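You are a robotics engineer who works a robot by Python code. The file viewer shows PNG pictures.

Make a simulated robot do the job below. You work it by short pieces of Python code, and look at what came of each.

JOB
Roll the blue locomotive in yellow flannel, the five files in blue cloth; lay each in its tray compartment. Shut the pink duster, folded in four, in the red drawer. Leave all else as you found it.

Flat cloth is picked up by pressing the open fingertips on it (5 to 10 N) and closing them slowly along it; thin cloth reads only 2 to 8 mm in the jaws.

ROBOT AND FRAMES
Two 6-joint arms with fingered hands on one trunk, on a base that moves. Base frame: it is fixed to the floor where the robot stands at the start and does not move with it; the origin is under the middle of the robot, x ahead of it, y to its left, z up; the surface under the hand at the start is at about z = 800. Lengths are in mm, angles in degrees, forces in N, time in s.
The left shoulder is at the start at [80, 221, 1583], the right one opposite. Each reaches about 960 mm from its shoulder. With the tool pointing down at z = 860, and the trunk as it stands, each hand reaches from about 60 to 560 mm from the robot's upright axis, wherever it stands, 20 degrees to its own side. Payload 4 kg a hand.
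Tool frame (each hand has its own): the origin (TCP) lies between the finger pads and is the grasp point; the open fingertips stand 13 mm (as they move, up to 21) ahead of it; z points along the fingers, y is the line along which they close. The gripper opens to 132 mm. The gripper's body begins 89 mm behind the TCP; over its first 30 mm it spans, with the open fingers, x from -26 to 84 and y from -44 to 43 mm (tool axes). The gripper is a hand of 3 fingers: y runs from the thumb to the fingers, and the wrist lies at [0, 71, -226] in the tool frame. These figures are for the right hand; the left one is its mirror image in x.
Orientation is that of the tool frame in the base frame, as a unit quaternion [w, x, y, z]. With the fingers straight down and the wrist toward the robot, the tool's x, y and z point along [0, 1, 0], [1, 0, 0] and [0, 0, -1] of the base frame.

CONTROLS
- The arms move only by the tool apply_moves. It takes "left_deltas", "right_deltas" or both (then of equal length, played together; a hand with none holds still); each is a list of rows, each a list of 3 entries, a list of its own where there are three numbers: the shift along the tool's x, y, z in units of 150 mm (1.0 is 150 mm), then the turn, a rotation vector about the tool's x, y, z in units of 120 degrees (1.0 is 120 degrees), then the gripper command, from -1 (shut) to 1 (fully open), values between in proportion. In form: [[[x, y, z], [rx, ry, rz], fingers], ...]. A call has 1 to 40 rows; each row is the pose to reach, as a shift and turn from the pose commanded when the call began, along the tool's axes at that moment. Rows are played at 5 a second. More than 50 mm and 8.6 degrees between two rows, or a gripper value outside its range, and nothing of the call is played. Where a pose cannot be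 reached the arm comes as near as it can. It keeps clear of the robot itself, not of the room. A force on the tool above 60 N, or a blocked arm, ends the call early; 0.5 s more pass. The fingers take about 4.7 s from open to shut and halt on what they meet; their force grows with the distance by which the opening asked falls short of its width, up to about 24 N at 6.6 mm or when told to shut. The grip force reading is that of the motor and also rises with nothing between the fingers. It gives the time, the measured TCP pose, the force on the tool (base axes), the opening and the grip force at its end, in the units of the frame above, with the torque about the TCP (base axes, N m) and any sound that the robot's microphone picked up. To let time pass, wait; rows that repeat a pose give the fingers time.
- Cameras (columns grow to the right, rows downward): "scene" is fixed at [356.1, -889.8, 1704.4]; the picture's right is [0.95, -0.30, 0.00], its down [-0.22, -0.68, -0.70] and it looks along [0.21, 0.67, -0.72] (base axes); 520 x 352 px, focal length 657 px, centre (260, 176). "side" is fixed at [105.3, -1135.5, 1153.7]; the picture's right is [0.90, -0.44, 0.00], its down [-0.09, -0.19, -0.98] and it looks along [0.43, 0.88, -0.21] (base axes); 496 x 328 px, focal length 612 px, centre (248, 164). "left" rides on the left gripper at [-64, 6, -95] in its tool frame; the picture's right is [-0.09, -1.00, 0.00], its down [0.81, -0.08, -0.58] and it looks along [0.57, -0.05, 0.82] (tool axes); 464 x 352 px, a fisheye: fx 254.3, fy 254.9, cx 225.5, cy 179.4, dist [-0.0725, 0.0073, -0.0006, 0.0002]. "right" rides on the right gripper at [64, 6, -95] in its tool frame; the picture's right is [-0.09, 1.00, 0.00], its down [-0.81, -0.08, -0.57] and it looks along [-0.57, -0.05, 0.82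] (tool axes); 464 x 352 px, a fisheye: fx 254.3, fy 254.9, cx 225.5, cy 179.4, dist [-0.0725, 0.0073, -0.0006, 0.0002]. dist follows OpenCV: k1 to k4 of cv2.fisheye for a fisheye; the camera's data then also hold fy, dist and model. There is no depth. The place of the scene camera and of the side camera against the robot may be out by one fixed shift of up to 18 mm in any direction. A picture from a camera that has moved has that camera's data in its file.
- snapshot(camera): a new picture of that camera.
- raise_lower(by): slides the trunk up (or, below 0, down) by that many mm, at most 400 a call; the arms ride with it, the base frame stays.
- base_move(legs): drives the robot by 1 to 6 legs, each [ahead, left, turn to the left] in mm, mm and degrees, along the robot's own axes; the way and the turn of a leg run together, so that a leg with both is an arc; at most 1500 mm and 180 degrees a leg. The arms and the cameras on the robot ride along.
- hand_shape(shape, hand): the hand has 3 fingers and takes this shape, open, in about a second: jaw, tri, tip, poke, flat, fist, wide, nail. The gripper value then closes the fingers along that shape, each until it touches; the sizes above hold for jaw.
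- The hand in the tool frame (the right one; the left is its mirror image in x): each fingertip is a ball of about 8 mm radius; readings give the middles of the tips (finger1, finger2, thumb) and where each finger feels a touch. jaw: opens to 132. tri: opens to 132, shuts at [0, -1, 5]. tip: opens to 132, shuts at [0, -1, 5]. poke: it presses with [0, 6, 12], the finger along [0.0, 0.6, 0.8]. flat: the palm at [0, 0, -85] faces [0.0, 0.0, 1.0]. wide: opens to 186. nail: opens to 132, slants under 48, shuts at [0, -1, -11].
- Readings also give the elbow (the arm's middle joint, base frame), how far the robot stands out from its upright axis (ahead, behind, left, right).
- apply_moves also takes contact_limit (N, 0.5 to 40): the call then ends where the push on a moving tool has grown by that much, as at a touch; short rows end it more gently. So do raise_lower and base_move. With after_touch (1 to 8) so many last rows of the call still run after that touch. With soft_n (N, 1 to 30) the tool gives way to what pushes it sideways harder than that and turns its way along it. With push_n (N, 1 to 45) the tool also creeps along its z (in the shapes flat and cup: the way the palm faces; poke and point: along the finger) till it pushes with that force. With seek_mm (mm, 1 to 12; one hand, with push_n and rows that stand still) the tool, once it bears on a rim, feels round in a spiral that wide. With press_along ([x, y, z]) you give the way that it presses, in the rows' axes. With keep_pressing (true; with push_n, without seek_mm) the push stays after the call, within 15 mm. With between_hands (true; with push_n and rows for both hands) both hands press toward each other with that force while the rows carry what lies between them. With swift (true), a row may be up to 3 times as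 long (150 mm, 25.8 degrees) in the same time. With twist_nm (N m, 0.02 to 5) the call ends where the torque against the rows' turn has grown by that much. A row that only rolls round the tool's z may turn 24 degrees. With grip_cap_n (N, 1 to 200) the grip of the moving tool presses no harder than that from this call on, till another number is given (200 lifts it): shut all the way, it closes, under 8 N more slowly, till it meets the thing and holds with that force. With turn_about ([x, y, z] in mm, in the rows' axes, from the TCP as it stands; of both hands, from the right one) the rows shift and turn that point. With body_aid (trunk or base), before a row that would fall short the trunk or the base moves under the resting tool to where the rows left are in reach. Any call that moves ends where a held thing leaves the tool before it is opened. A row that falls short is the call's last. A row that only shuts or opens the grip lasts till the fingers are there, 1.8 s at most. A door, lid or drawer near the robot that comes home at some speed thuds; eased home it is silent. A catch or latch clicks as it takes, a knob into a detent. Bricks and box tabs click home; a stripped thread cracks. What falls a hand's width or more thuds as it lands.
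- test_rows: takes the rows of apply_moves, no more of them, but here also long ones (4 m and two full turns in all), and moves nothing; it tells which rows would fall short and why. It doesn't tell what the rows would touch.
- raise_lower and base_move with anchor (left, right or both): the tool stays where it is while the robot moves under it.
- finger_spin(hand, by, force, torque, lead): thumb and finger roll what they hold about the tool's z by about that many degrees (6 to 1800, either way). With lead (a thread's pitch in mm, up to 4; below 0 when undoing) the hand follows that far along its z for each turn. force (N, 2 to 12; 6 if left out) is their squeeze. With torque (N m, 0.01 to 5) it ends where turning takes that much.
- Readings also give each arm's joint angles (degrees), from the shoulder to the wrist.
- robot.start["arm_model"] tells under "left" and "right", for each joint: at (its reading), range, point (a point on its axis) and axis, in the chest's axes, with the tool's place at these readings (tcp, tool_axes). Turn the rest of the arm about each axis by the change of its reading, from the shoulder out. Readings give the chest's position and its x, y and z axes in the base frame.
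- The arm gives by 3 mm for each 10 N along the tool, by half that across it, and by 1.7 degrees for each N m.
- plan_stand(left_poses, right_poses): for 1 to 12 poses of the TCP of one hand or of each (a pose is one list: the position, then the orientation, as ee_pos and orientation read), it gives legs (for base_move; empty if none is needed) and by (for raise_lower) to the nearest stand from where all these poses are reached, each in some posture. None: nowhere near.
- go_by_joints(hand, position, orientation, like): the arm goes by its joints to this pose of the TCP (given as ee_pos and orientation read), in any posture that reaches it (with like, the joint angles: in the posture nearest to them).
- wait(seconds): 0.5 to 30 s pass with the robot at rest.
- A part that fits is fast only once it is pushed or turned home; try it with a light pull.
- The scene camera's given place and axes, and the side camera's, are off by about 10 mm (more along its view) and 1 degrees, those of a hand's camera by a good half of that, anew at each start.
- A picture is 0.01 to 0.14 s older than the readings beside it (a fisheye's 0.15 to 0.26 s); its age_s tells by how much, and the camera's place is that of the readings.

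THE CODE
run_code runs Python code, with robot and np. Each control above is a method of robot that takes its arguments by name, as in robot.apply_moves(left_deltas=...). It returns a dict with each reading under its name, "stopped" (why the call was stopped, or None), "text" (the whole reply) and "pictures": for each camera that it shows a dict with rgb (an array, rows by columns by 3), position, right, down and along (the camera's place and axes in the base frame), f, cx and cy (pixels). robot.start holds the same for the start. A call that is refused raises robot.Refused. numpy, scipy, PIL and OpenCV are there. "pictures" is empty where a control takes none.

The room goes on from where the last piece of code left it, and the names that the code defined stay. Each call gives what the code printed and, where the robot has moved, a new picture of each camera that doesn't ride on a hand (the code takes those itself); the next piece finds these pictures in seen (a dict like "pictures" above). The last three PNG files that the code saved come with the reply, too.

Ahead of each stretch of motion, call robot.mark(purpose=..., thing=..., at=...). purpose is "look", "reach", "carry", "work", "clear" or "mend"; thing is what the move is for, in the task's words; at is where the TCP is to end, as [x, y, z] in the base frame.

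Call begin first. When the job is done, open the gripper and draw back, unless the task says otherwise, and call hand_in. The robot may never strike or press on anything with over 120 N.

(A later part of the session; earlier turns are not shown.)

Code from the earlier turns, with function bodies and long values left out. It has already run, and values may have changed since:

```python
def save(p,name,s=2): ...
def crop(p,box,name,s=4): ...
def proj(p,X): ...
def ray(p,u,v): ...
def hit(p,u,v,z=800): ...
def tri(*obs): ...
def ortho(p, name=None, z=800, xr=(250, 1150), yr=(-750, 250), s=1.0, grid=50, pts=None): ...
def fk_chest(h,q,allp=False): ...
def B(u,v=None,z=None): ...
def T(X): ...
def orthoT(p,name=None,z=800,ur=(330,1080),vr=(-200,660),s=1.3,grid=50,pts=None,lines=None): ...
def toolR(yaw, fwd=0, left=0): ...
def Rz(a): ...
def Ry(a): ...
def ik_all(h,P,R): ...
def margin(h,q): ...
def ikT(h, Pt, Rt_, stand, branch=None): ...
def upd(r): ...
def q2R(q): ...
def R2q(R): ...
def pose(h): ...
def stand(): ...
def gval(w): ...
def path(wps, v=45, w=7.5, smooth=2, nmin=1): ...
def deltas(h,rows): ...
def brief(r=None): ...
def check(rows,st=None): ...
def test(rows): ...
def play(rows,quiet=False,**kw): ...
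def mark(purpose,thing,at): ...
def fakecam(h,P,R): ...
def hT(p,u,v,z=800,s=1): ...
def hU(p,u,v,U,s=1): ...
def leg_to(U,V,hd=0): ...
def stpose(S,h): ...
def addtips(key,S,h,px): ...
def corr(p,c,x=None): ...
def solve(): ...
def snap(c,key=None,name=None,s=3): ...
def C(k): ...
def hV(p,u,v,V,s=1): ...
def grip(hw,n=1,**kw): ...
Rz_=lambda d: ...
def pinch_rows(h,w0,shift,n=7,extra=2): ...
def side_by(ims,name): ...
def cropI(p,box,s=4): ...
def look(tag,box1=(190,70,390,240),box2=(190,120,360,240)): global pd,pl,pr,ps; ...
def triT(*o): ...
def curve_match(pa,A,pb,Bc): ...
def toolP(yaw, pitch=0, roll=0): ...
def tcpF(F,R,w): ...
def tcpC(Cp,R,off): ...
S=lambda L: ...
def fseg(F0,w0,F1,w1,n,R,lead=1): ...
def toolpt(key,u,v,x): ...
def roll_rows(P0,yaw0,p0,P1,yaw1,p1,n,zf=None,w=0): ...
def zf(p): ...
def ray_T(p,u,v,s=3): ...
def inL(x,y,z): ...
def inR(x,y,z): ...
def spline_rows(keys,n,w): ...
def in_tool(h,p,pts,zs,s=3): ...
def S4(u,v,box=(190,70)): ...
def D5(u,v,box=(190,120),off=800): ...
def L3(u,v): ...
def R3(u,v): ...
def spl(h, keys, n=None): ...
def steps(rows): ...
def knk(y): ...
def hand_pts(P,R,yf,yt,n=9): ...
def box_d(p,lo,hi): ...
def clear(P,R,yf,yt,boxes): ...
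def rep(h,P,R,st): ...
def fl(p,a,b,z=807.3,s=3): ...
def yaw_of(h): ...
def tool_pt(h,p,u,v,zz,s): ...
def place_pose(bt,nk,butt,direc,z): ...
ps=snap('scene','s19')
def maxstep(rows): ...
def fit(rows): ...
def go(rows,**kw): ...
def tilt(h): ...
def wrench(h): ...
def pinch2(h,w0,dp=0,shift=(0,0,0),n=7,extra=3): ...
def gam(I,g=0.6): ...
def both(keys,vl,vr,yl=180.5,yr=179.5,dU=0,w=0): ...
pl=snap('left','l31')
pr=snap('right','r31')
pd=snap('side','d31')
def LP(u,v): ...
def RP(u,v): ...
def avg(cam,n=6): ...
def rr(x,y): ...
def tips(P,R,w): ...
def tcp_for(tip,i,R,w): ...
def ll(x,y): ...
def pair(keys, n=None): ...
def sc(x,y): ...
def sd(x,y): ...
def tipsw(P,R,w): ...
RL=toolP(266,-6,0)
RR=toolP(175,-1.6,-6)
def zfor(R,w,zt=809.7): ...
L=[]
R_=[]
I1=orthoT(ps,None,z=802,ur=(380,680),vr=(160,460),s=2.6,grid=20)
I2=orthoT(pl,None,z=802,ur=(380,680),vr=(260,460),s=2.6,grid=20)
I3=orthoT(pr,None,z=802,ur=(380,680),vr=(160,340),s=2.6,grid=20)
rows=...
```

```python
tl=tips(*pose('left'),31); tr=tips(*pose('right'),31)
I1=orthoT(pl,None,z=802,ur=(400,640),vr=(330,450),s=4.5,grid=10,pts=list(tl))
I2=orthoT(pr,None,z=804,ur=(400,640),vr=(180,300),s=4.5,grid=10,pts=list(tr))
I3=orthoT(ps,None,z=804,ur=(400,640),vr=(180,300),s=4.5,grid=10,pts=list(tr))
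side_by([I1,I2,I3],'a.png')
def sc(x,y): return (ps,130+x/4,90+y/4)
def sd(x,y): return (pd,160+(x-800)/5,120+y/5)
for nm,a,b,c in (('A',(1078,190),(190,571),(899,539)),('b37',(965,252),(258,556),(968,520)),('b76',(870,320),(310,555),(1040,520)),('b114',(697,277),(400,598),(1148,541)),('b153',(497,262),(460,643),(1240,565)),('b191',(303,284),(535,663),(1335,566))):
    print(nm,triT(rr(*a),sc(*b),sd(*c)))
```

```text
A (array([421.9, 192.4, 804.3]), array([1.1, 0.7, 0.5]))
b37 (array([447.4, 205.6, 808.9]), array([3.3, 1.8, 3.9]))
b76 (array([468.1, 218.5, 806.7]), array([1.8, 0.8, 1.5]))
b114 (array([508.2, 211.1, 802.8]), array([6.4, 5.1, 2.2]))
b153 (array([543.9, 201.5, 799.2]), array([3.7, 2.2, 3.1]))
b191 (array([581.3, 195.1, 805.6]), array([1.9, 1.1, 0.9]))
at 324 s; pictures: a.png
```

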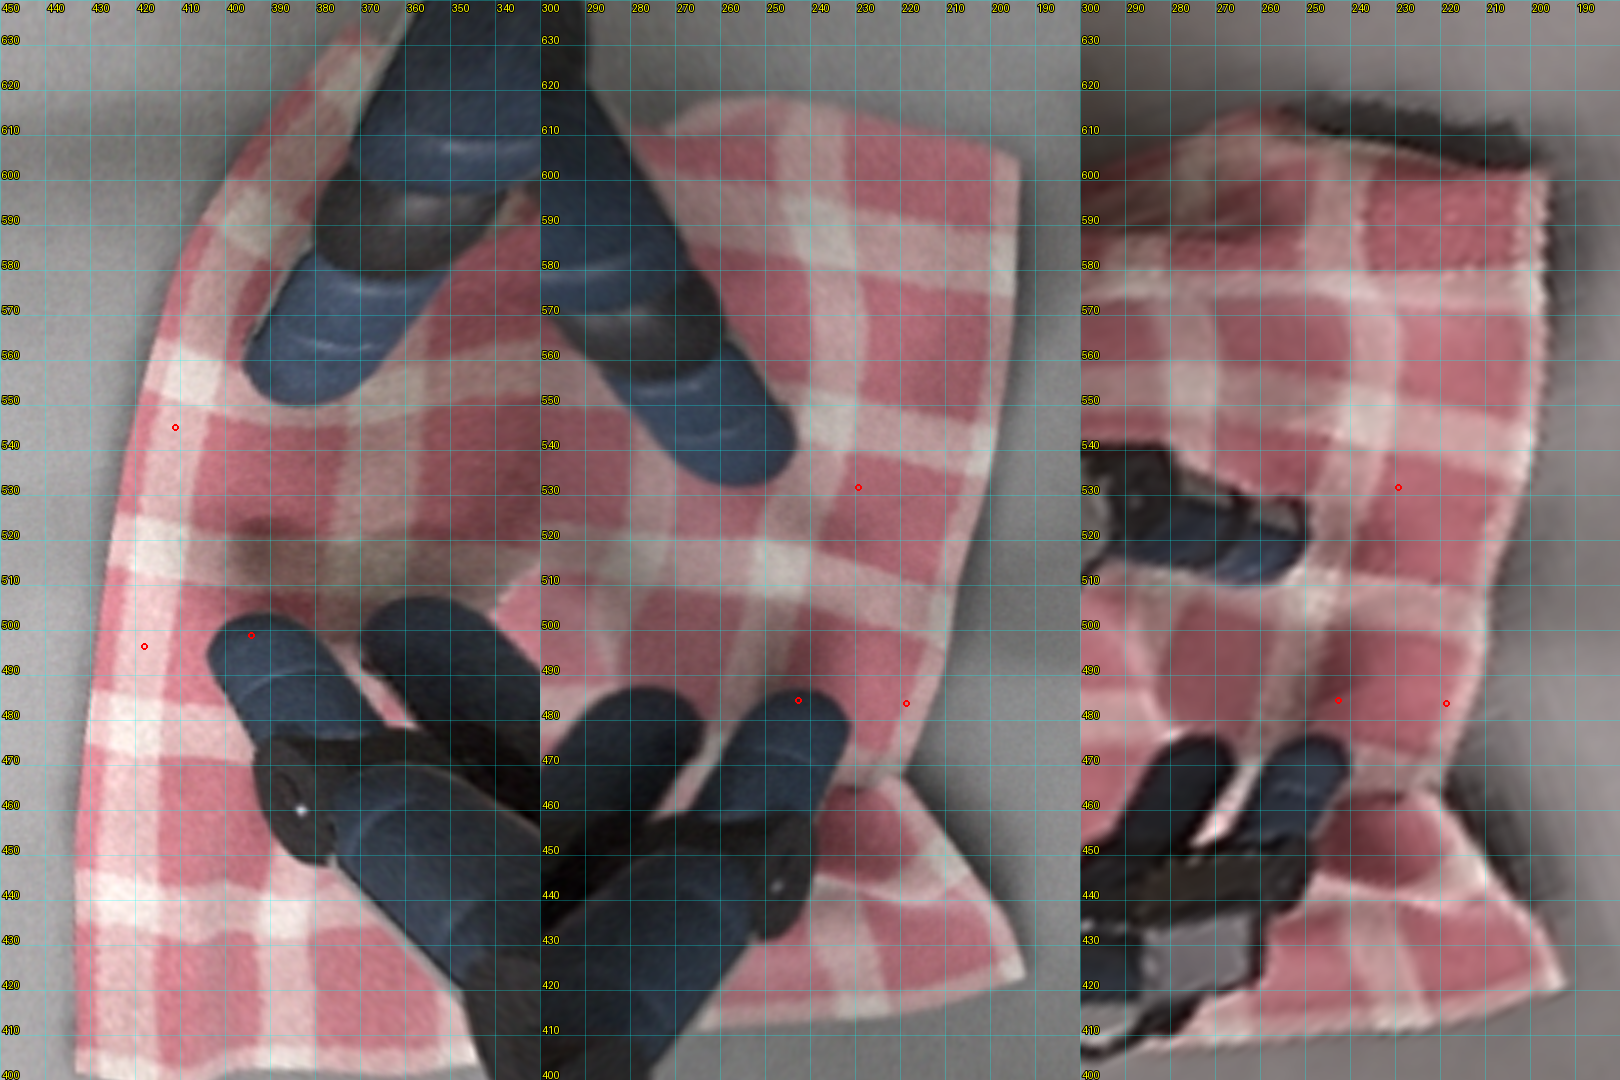

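```python
RL=toolP(181,-0.7,2.5); RR=toolP(188,-0.5,0)
PLm=np.array([513.5,411.,817.8]); PRk=np.array([461.5,217,817.8])
print(tips(PLm,RL,31).round(1),tips(PRk,RR,50).round(1))
mark('mend','pink duster',PRk)
rows={'left':spl('left',[(0,None,(186,-0.7,5),31),(4,PLm+[1,2,14],(182,-0.7,3),31),(7,PLm,(181,-0.7,2.5),31)]),
      'right':spl('right',[(0,None,(179,-1,-5),50),(4,PRk+[4,1,18],(187,-0.5,-1),50),(7,PRk,(188,-0.5,0),50)])}
r=go(rows)
L=[];R_=[]
for w in (50,50,50,50,54,59,64,69,73,76,76):
    f=(w-50)/26
    L.append((PLm-[0,0,2],RL,31)); R_.append((PRk+[-5*f,-2*f,-2],toolP(188-4*f,-0.5,0),w))
r=play({'left':L,'right':R_},push_n=5)
look('y18',(130,90,330,290),(160,120,340,280))
```

```text
[[489.9 398.4 813.6]
 [489.4 422.4 812.6]
 [537.2 411.2 813.5]] [[430.2 200.5 813.1]
 [426.8 224.2 813.1]
 [494.4 221.6 813.5]]
left max step 5.2 1.6
right max step 15.8 3.5
left n 7 min margin 8.9 end q [-9, 3, 0, 64, -9, -27, -163]
right n 7 min margin 30.8 end q [-30, 1, 0, 65, -27, -32, -139]
t=326.2 stopped=None
 left P[513.1 410.7 818.1] yaw -179 z[-0.01 -0.04 -1.  ] F[-0.3  0.9  0.4] w 31.4 gf 0.0 q[-9, 2, 0, 65, -10, -28, -162]
 right P[461.9 216.4 817. ] yaw -172 z[-0. -0. -1.] F[-0.4 -0.2  0.8] w 49.9 gf 0.2 q[-31, 1, 0, 66, -28, -32, -139]
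 stand [  18.2  251.6    0.  1587.3]
 extra {"left joints allow a turn about the tool's z of": [0.0, -130.0], "right joints allow a turn about the tool's z of": [130.0, -10.0]}
t=329.0 stopped=None
 left P[512.9 410.7 815.6] yaw -179 z[-0.01 -0.05 -1.  ] F[-1.3  0.5  3. ] w 32.3 gf 0.0 q[-8, 3, 0, 64, -8, -27, -164]
 right P[457.5 215.3 814.6] yaw -176 z[-0.01 -0.   -1.  ] F[ 0.4 -0.   6.6] w 60.5 gf 6.3 q[-32, 1, 0, 65, -32, -34, -130]
 stand [  17.   251.7    0.  1587.4]
 extra {"left joints allow a turn about the tool's z of": [0.0, -120.0], "right joints allow a turn about the tool's z of": [120.0, -20.0]}
at 329 s; pictures: scene, side, b.png, a.png, c.png
```

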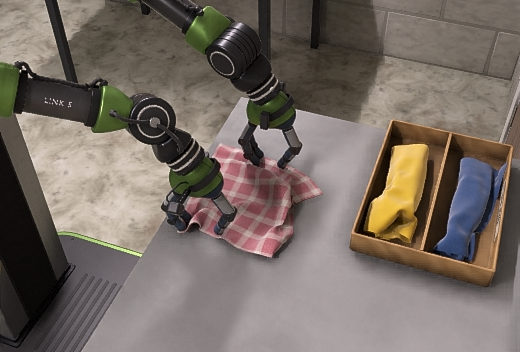

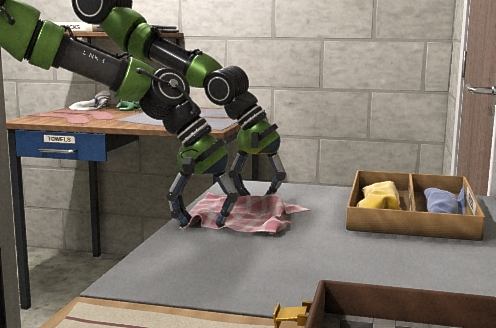

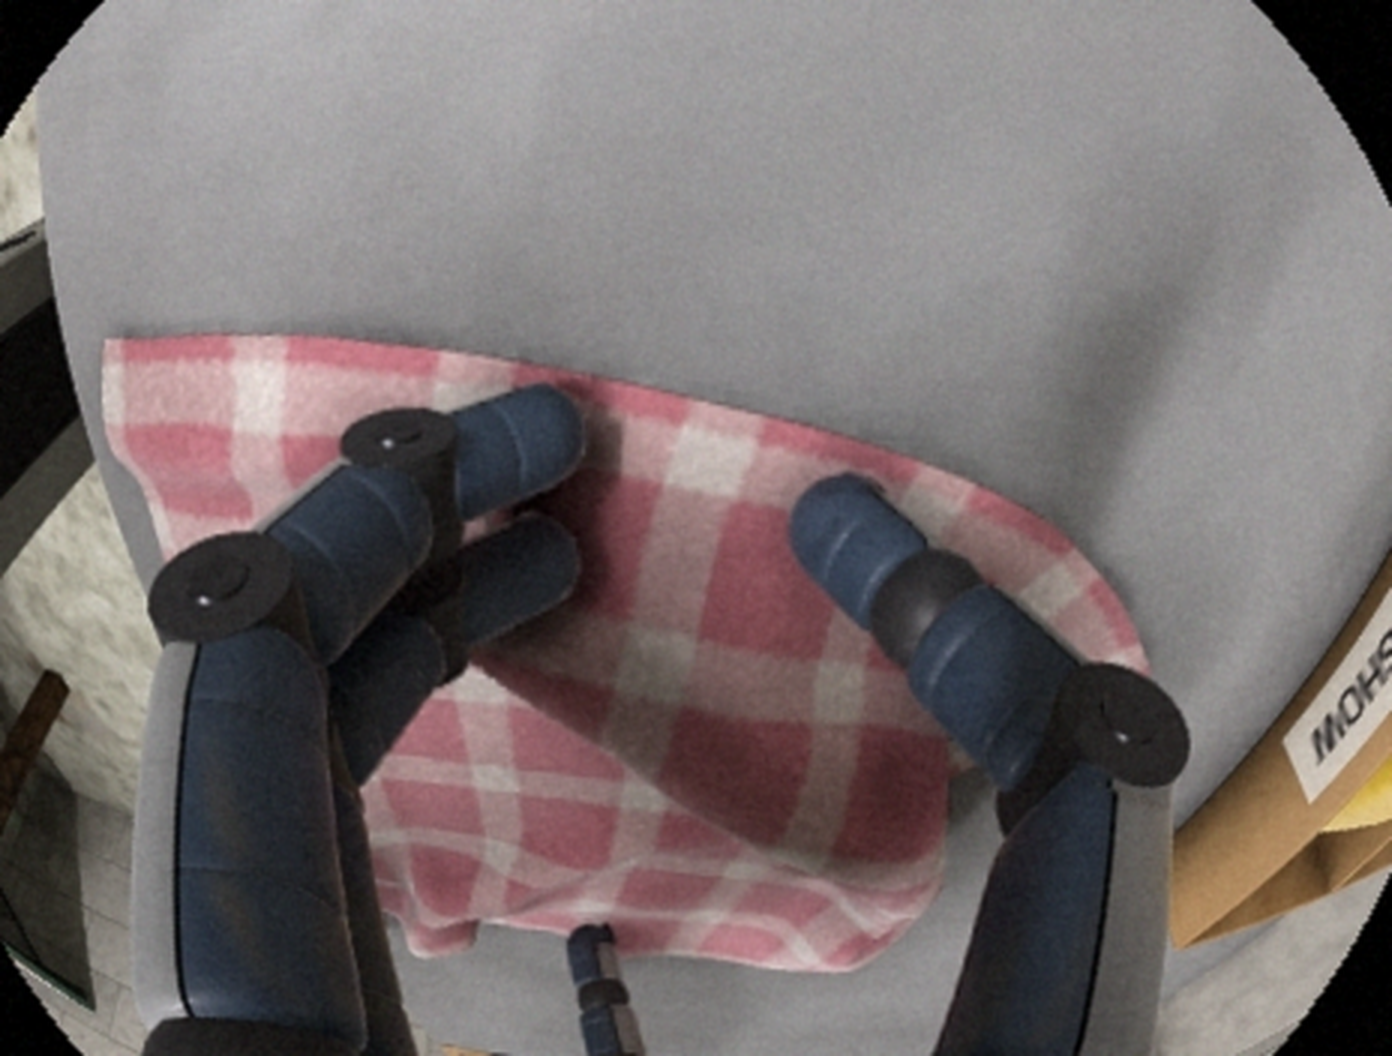

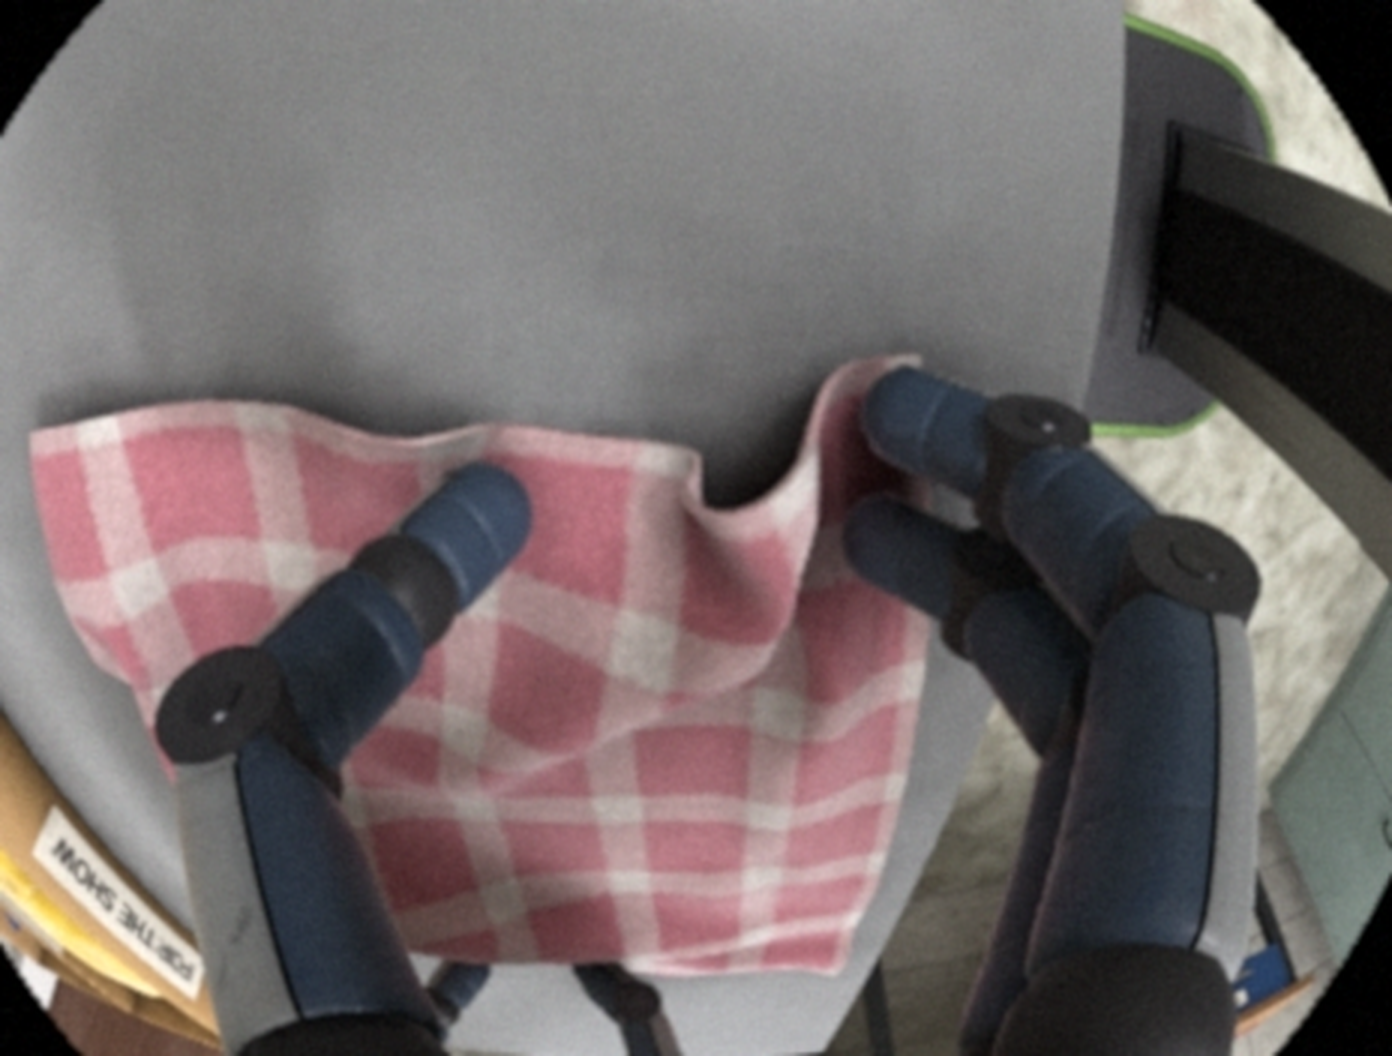

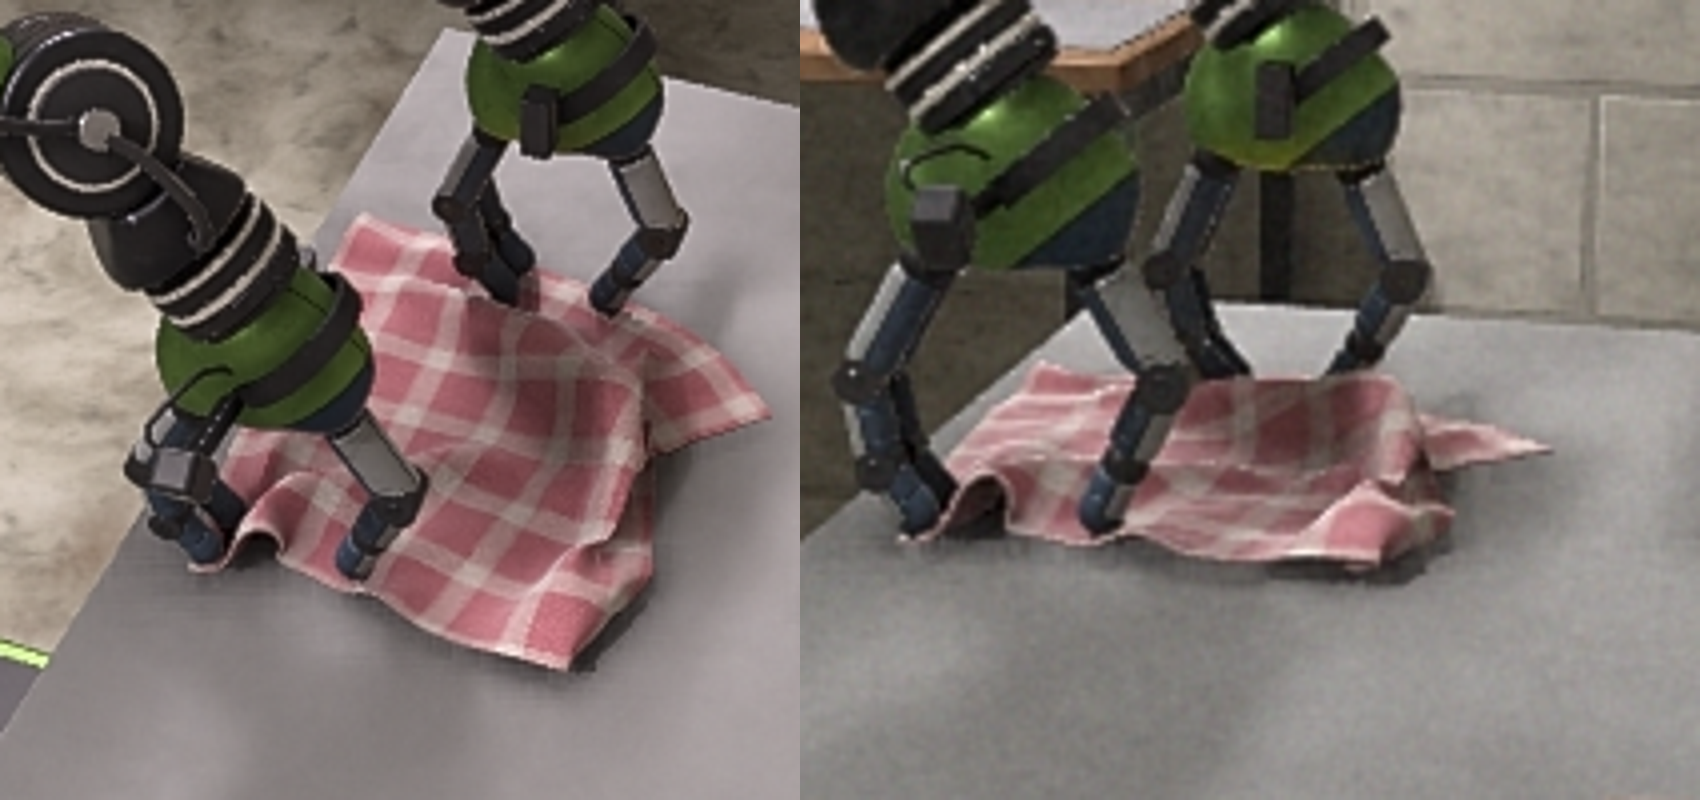

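```python
print(tilt('right'))
P,R=pose('right'); PLn,RLn=pose('left')
R_=[(P+[-3*f,-0.3*f,1.2],toolP(184,-0.5,0),w) for f,w in ((0,66),(0.2,70),(0.4,75),(0.6,80),(0.8,84),(1,87),(1,87),(1,87))]
r=play({'left':[(PLn,RLn,31)]*len(R_),'right':R_},push_n=2.5)
look('y19',(130,90,330,290),(160,120,340,280))
```

```text
[[419.6, 200.7, 810.5], [420.2, 225.6, 810.0], [496.2, 218.4, 811.7]]
t=332.0 stopped=None
 left P[513.3 411.3 815.5] yaw -179 z[-0.01 -0.05 -1.  ] F[-0.9  0.5  2.5] w 31.0 gf 0.0 q[-8, 2, 0, 64, -8, -27, -164]
 right P[454.3 214.3 815.5] yaw -176 z[-0.01  0.   -1.  ] F[0.4 0.2 2.4] w 62.1 gf 2.9 q[-32, 0, 0, 66, -31, -34, -132]
 stand [  17.7  251.6    0.  1587.4]
 extra {'left_mean force': [-0.28, 0.97, 2.5], 'right_mean force': [0.26, -0.04, 2.62], "left joints allow a turn about the tool's z of": [0.0, -120.0], "right joints allow a turn about the tool's z of": [130.0, -20.0]}
at 332 s; pictures: scene, side, b.png, a.png, c.png
```

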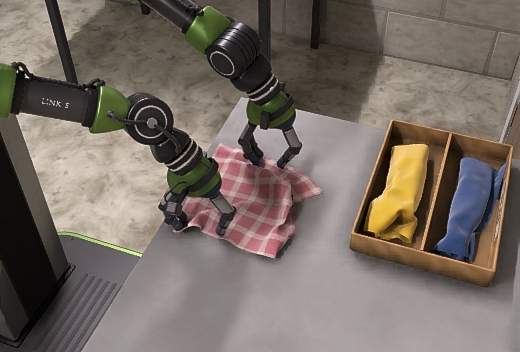

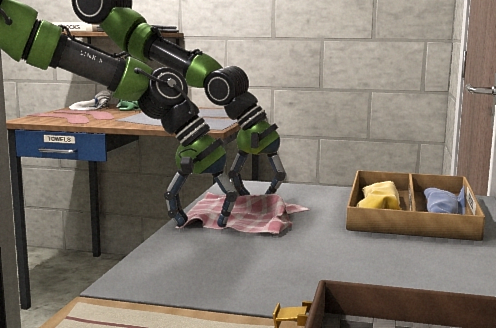

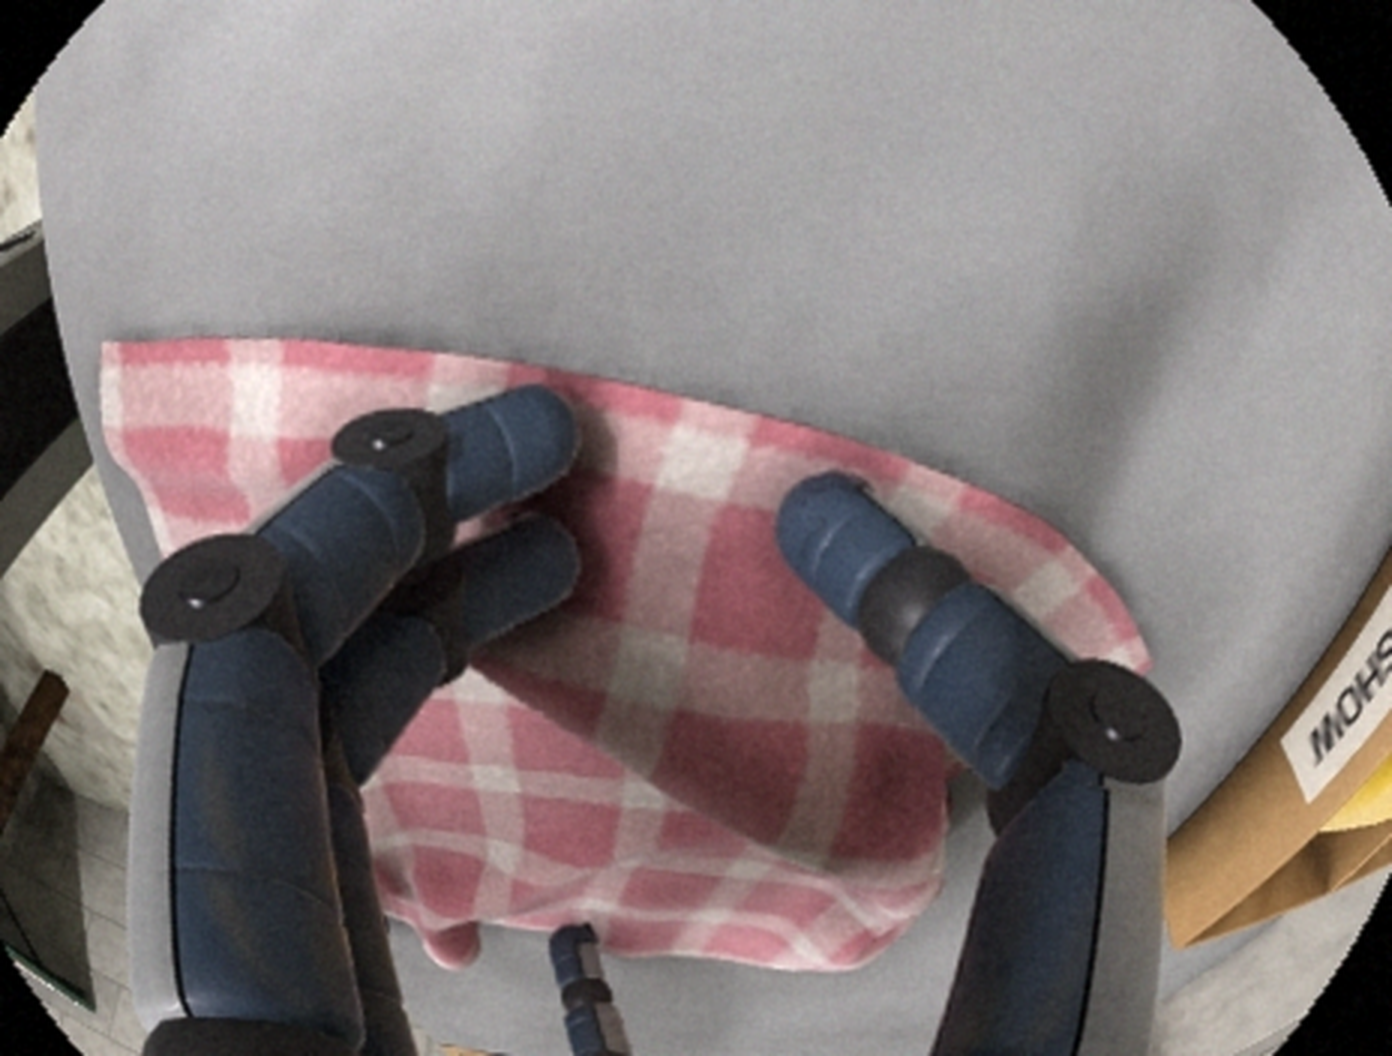

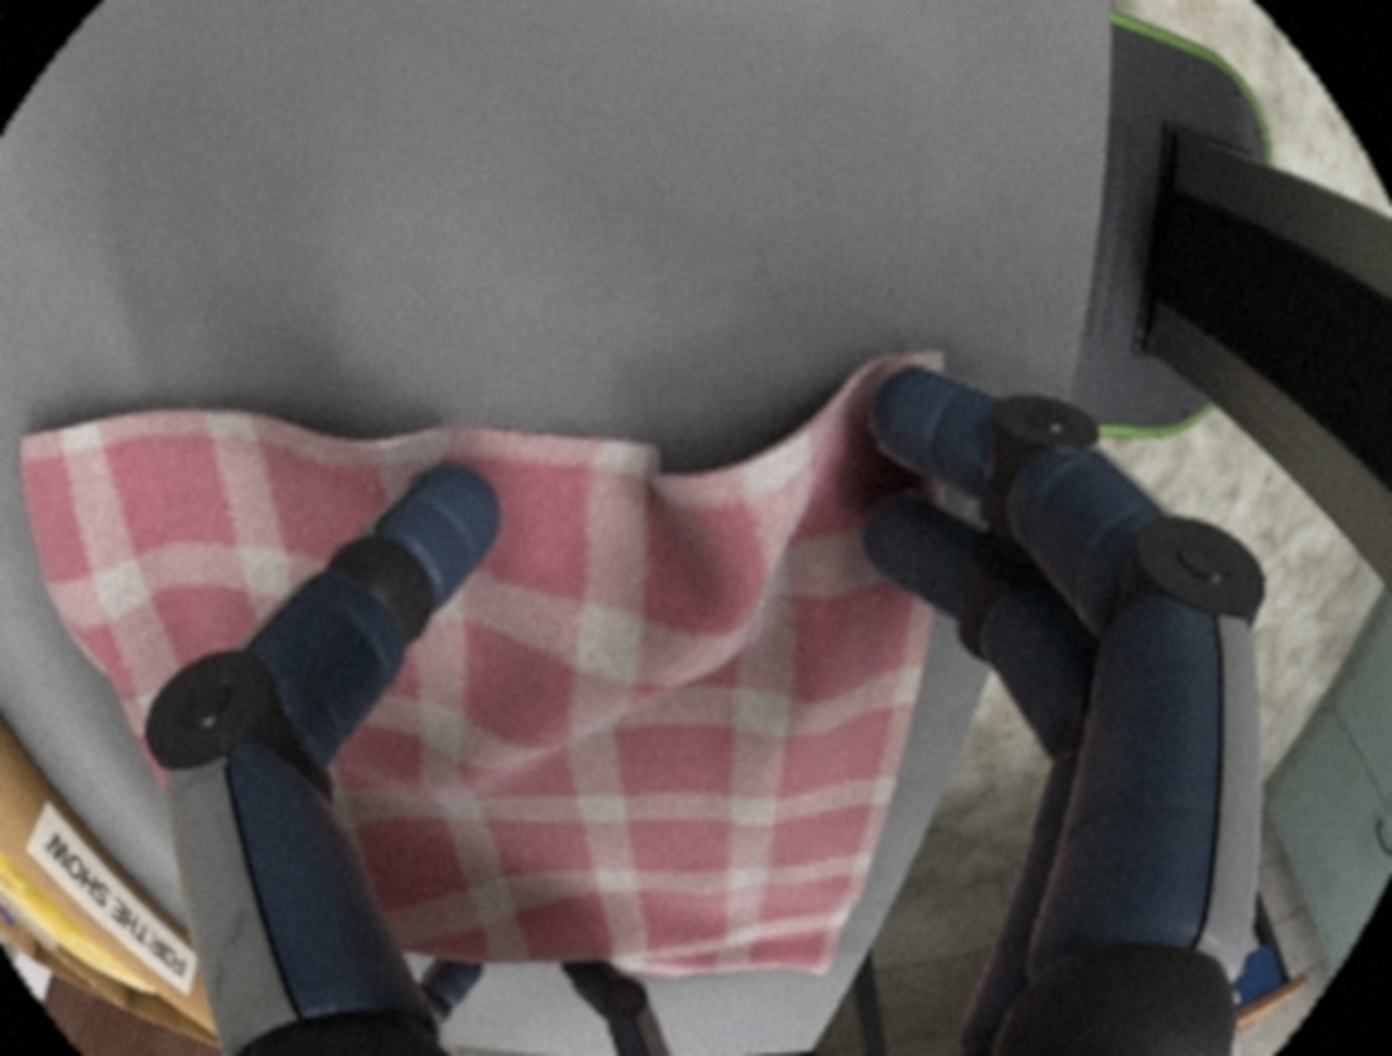

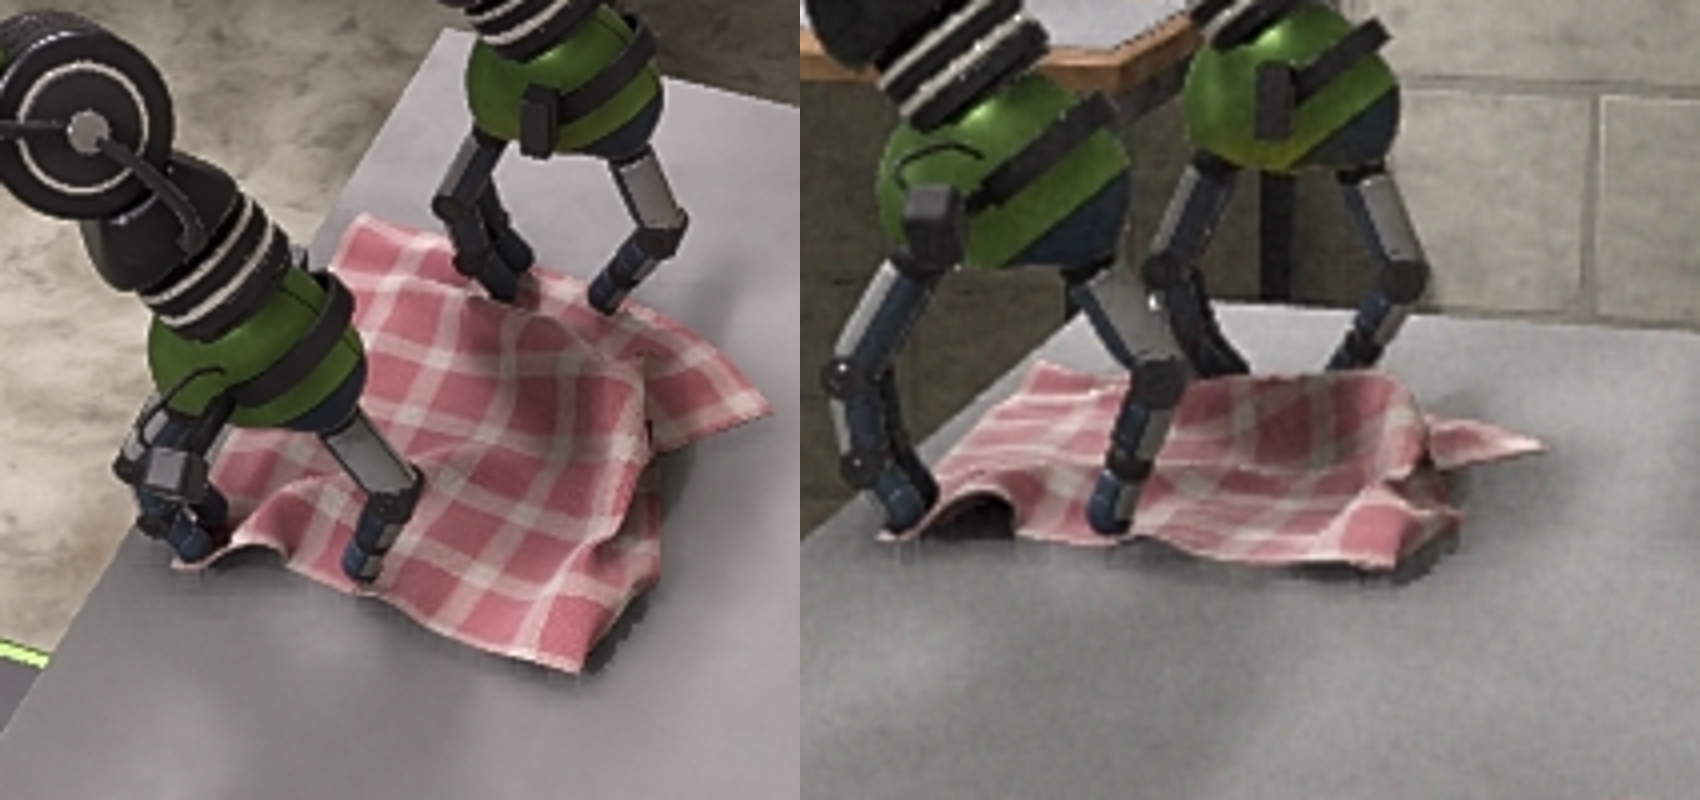

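```python
P,R=pose('right')
PRm=np.array([500.5,226.5,817.8])
mark('reach','pink duster',PRm)
rows={'right':spl('right',[(0,None,(184,-0.5,0),87),(2,P+[-1,0,4],(184,-0.5,0),87),(3,P+[0,0.5,12],(184,-0.5,0),80),(6,(480,222,845),(182,-0.5,0),31),(10,PRm+[-2,0,16],(179,-0.5,0),31),(13,PRm,(178,-0.5,0),31)])}
r=go(rows)
look('y20',(130,90,330,290),(160,120,340,280))
tl=tips(*pose('left'),31); tr=tips(*pose('right'),31)
I1=orthoT(pl,None,z=802,ur=(440,600),vr=(350,450),s=5,grid=10,pts=list(tl))
I2=orthoT(pr,None,z=803,ur=(440,600),vr=(180,280),s=5,grid=10,pts=list(tr))
side_by([I1,I2],'b.png')
```

```text
right max step 13.0 0.8
right n 13 min margin 37.5 end q [-30, 9, 0, 55, -36, -35, -123]
t=335.6 stopped=None
 left P[513.4 411.2 815.5] yaw -179 z[-0.01 -0.05 -1.  ] F[-0.5  0.3  2.7] w 31.0 gf 0.0 q[-8, 2, 0, 64, -8, -27, -164]
 right P[499.8 226.4 816.2] yaw 178 z[-0.01 -0.   -1.  ] F[-0.1  0.3  0.5] w 31.0 gf 0.0 q[-31, 9, 0, 56, -36, -36, -123]
 stand [  18.2  251.8    0.  1587.3]
 extra {"right joints allow a turn about the tool's z of": [70.0, -20.0]}
at 336 s; pictures: scene, side, a.png, c.png, b.png
```

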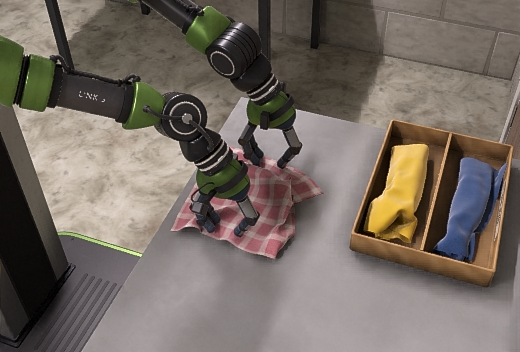

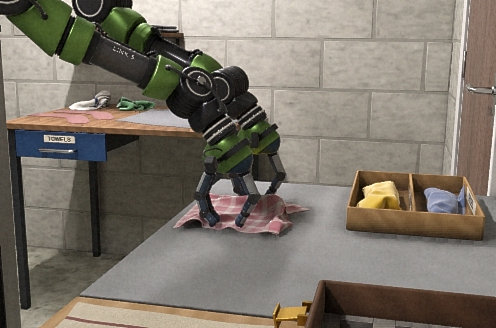

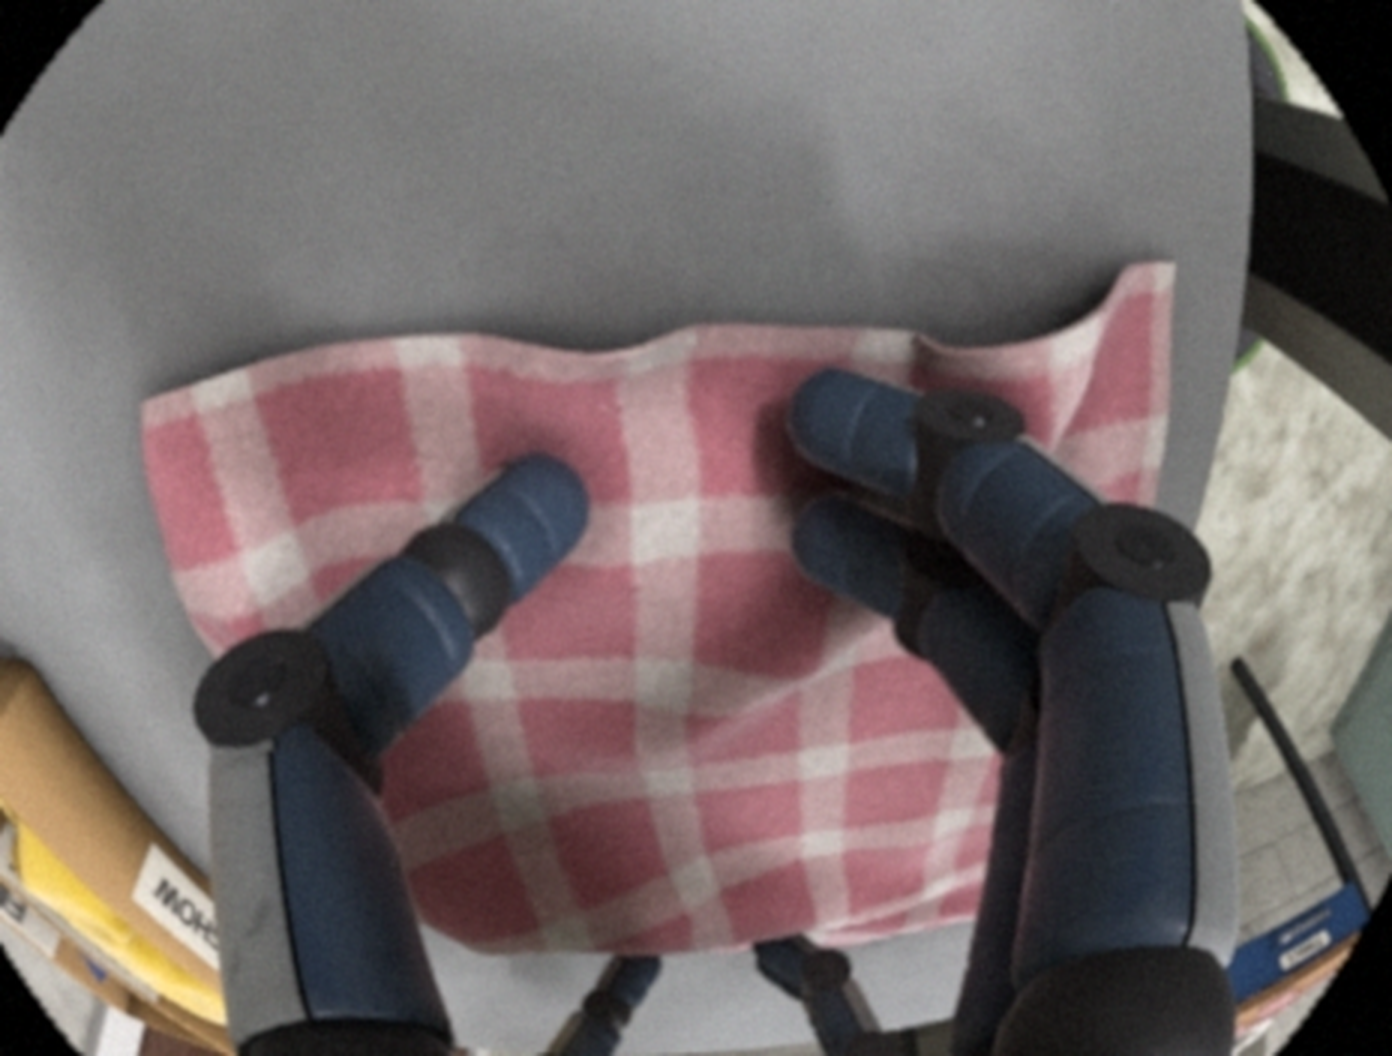

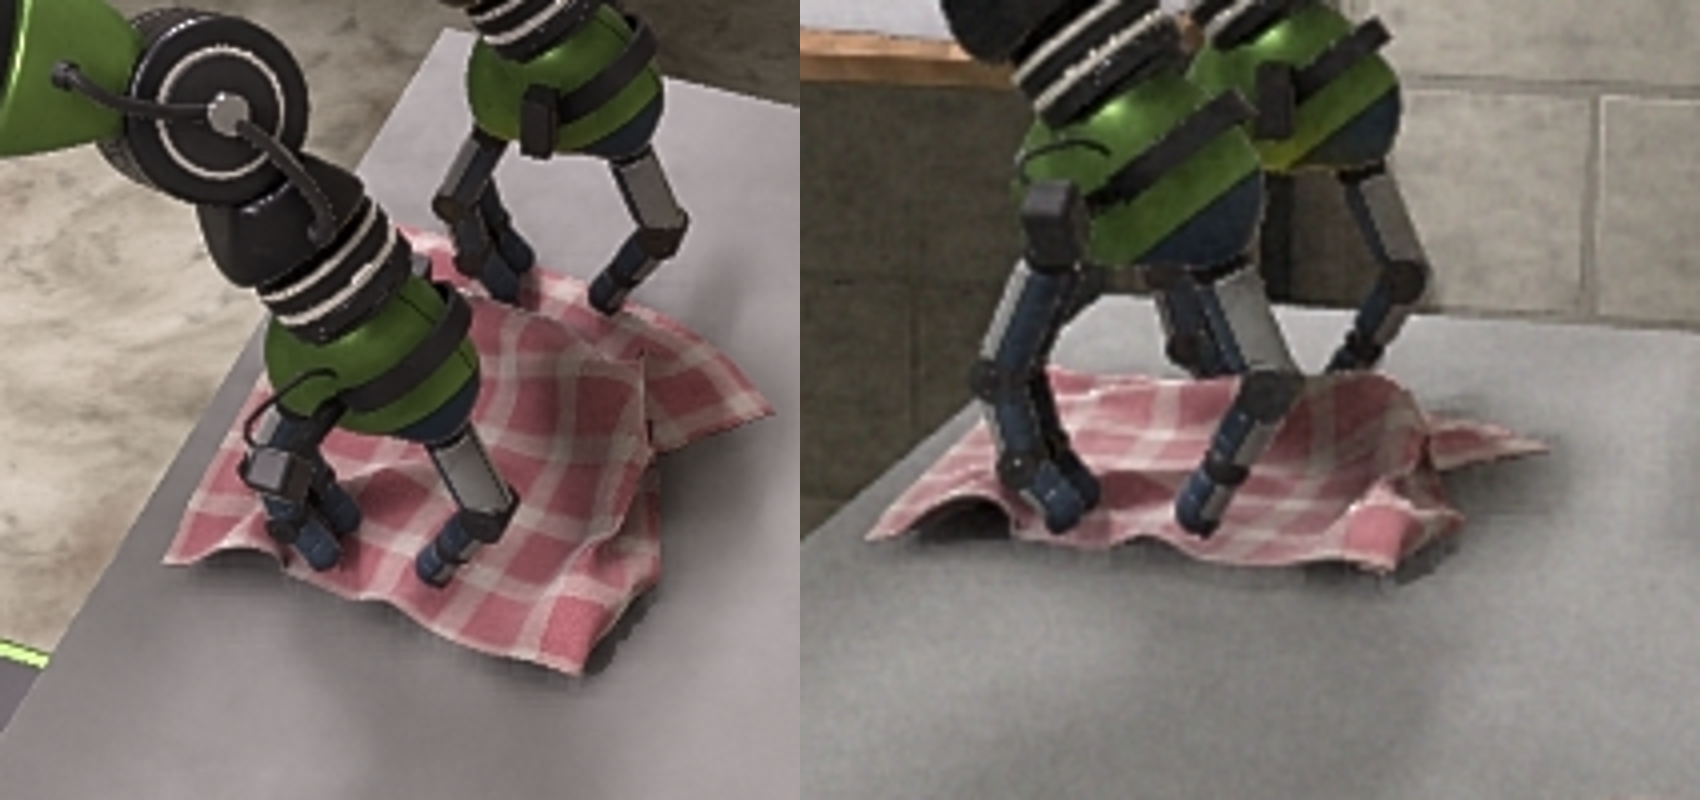

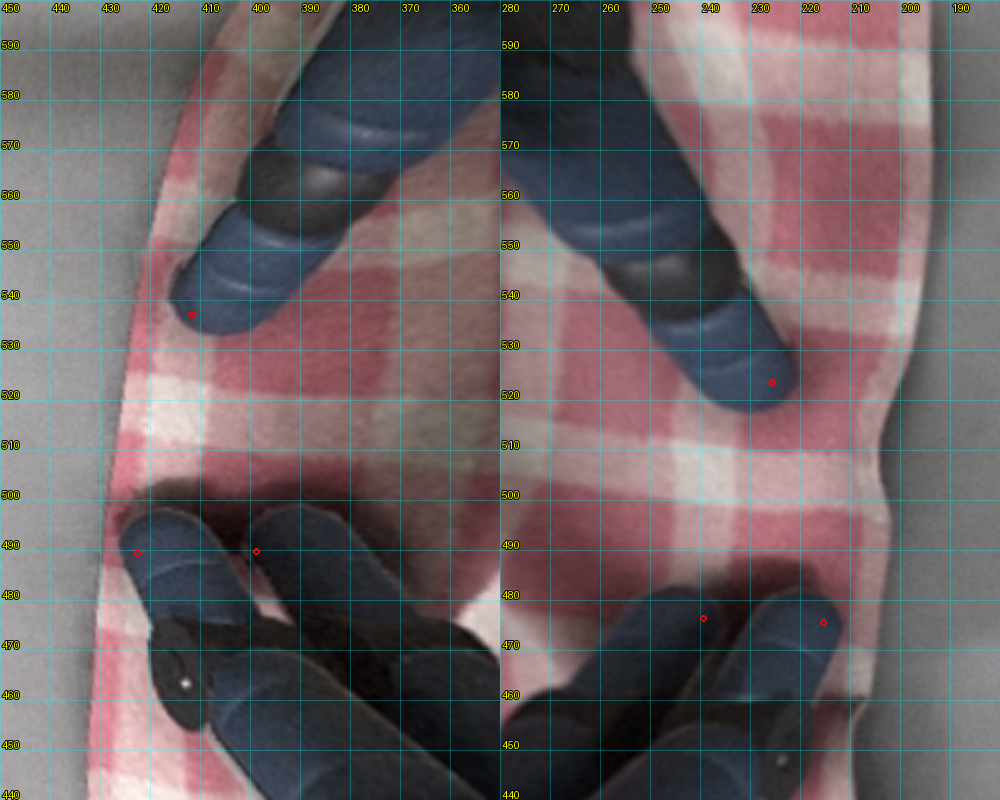

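```python
mark('work','pink duster',(509,418,815))
PL,_=pose('left'); PR,_=pose('right')
rows={'left':spl('left',[(0,None,(181,-0.7,2.5),31),(2,(513.4,411.2,815.2),(181,-0.7,2),31),(7,(510,418.5,814.8),(181.5,-0.7,0),31)]),
      'right':spl('right',[(0,None,(178,-0.5,0),31),(2,(499.8,226.4,814.8),(178,-0.5,0),31),(7,(507,219,814.8),(179,-0.5,0),31)])}
r=play(rows,push_n=4)
rows={h:[(*pose(h),31)]*3 for h in ('left','right')}
r=play(rows,push_n=7)
look('y21',(130,90,330,290),(160,120,340,280))
print(tilt('left'),tilt('right'))
```

```text
t=337.6 stopped=None
 left P[510.9 417.7 815.7] yaw -179 z[-0.01  0.   -1.  ] F[-0.9 -0.1  3.6] w 29.8 gf 0.1 q[-9, 2, 0, 64, -14, -28, -159]
 right P[506.9 220.3 815.7] yaw 179 z[-0.01  0.   -1.  ] F[-1.5  1.1  4.7] w 28.8 gf 0.1 q[-29, 9, 0, 55, -35, -34, -126]
 stand [  17.2  251.7    0.  1587.4]
 extra {"left joints allow a turn about the tool's z of": [0.0, -120.0], "right joints allow a turn about the tool's z of": [70.0, -20.0]}
t=338.4 stopped=None
 left P[510.9 417.7 815. ] yaw -179 z[-0.01  0.   -1.  ] F[-1.3 -0.5  7.8] w 31.4 gf 0.0 q[-9, 2, 0, 64, -15, -28, -159]
 right P[507.2 220.  815.2] yaw 179 z[-0.01  0.   -1.  ] F[-1.3  1.3  6.6] w 31.7 gf 0.0 q[-29, 10, 0, 55, -35, -34, -126]
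 stand [  16.5  251.7    0.  1587.5]
 extra {'left_mean force': [-0.61, 0.45, 4.67], 'right_mean force': [-0.59, 1.71, 5.92], "left joints allow a turn about the tool's z of": [0.0, -120.0], "right joints allow a turn about the tool's z of": [70.0, -20.0]}
[[488.1, 429.0, 809.8], [487.8, 405.2, 810.0], [536.1, 418.1, 811.1]] [[481.9, 208.1, 810.3], [484.5, 232.0, 810.4], [532.0, 218.7, 810.8]]
at 338 s; pictures: scene, side, b.png, a.png, c.png
```

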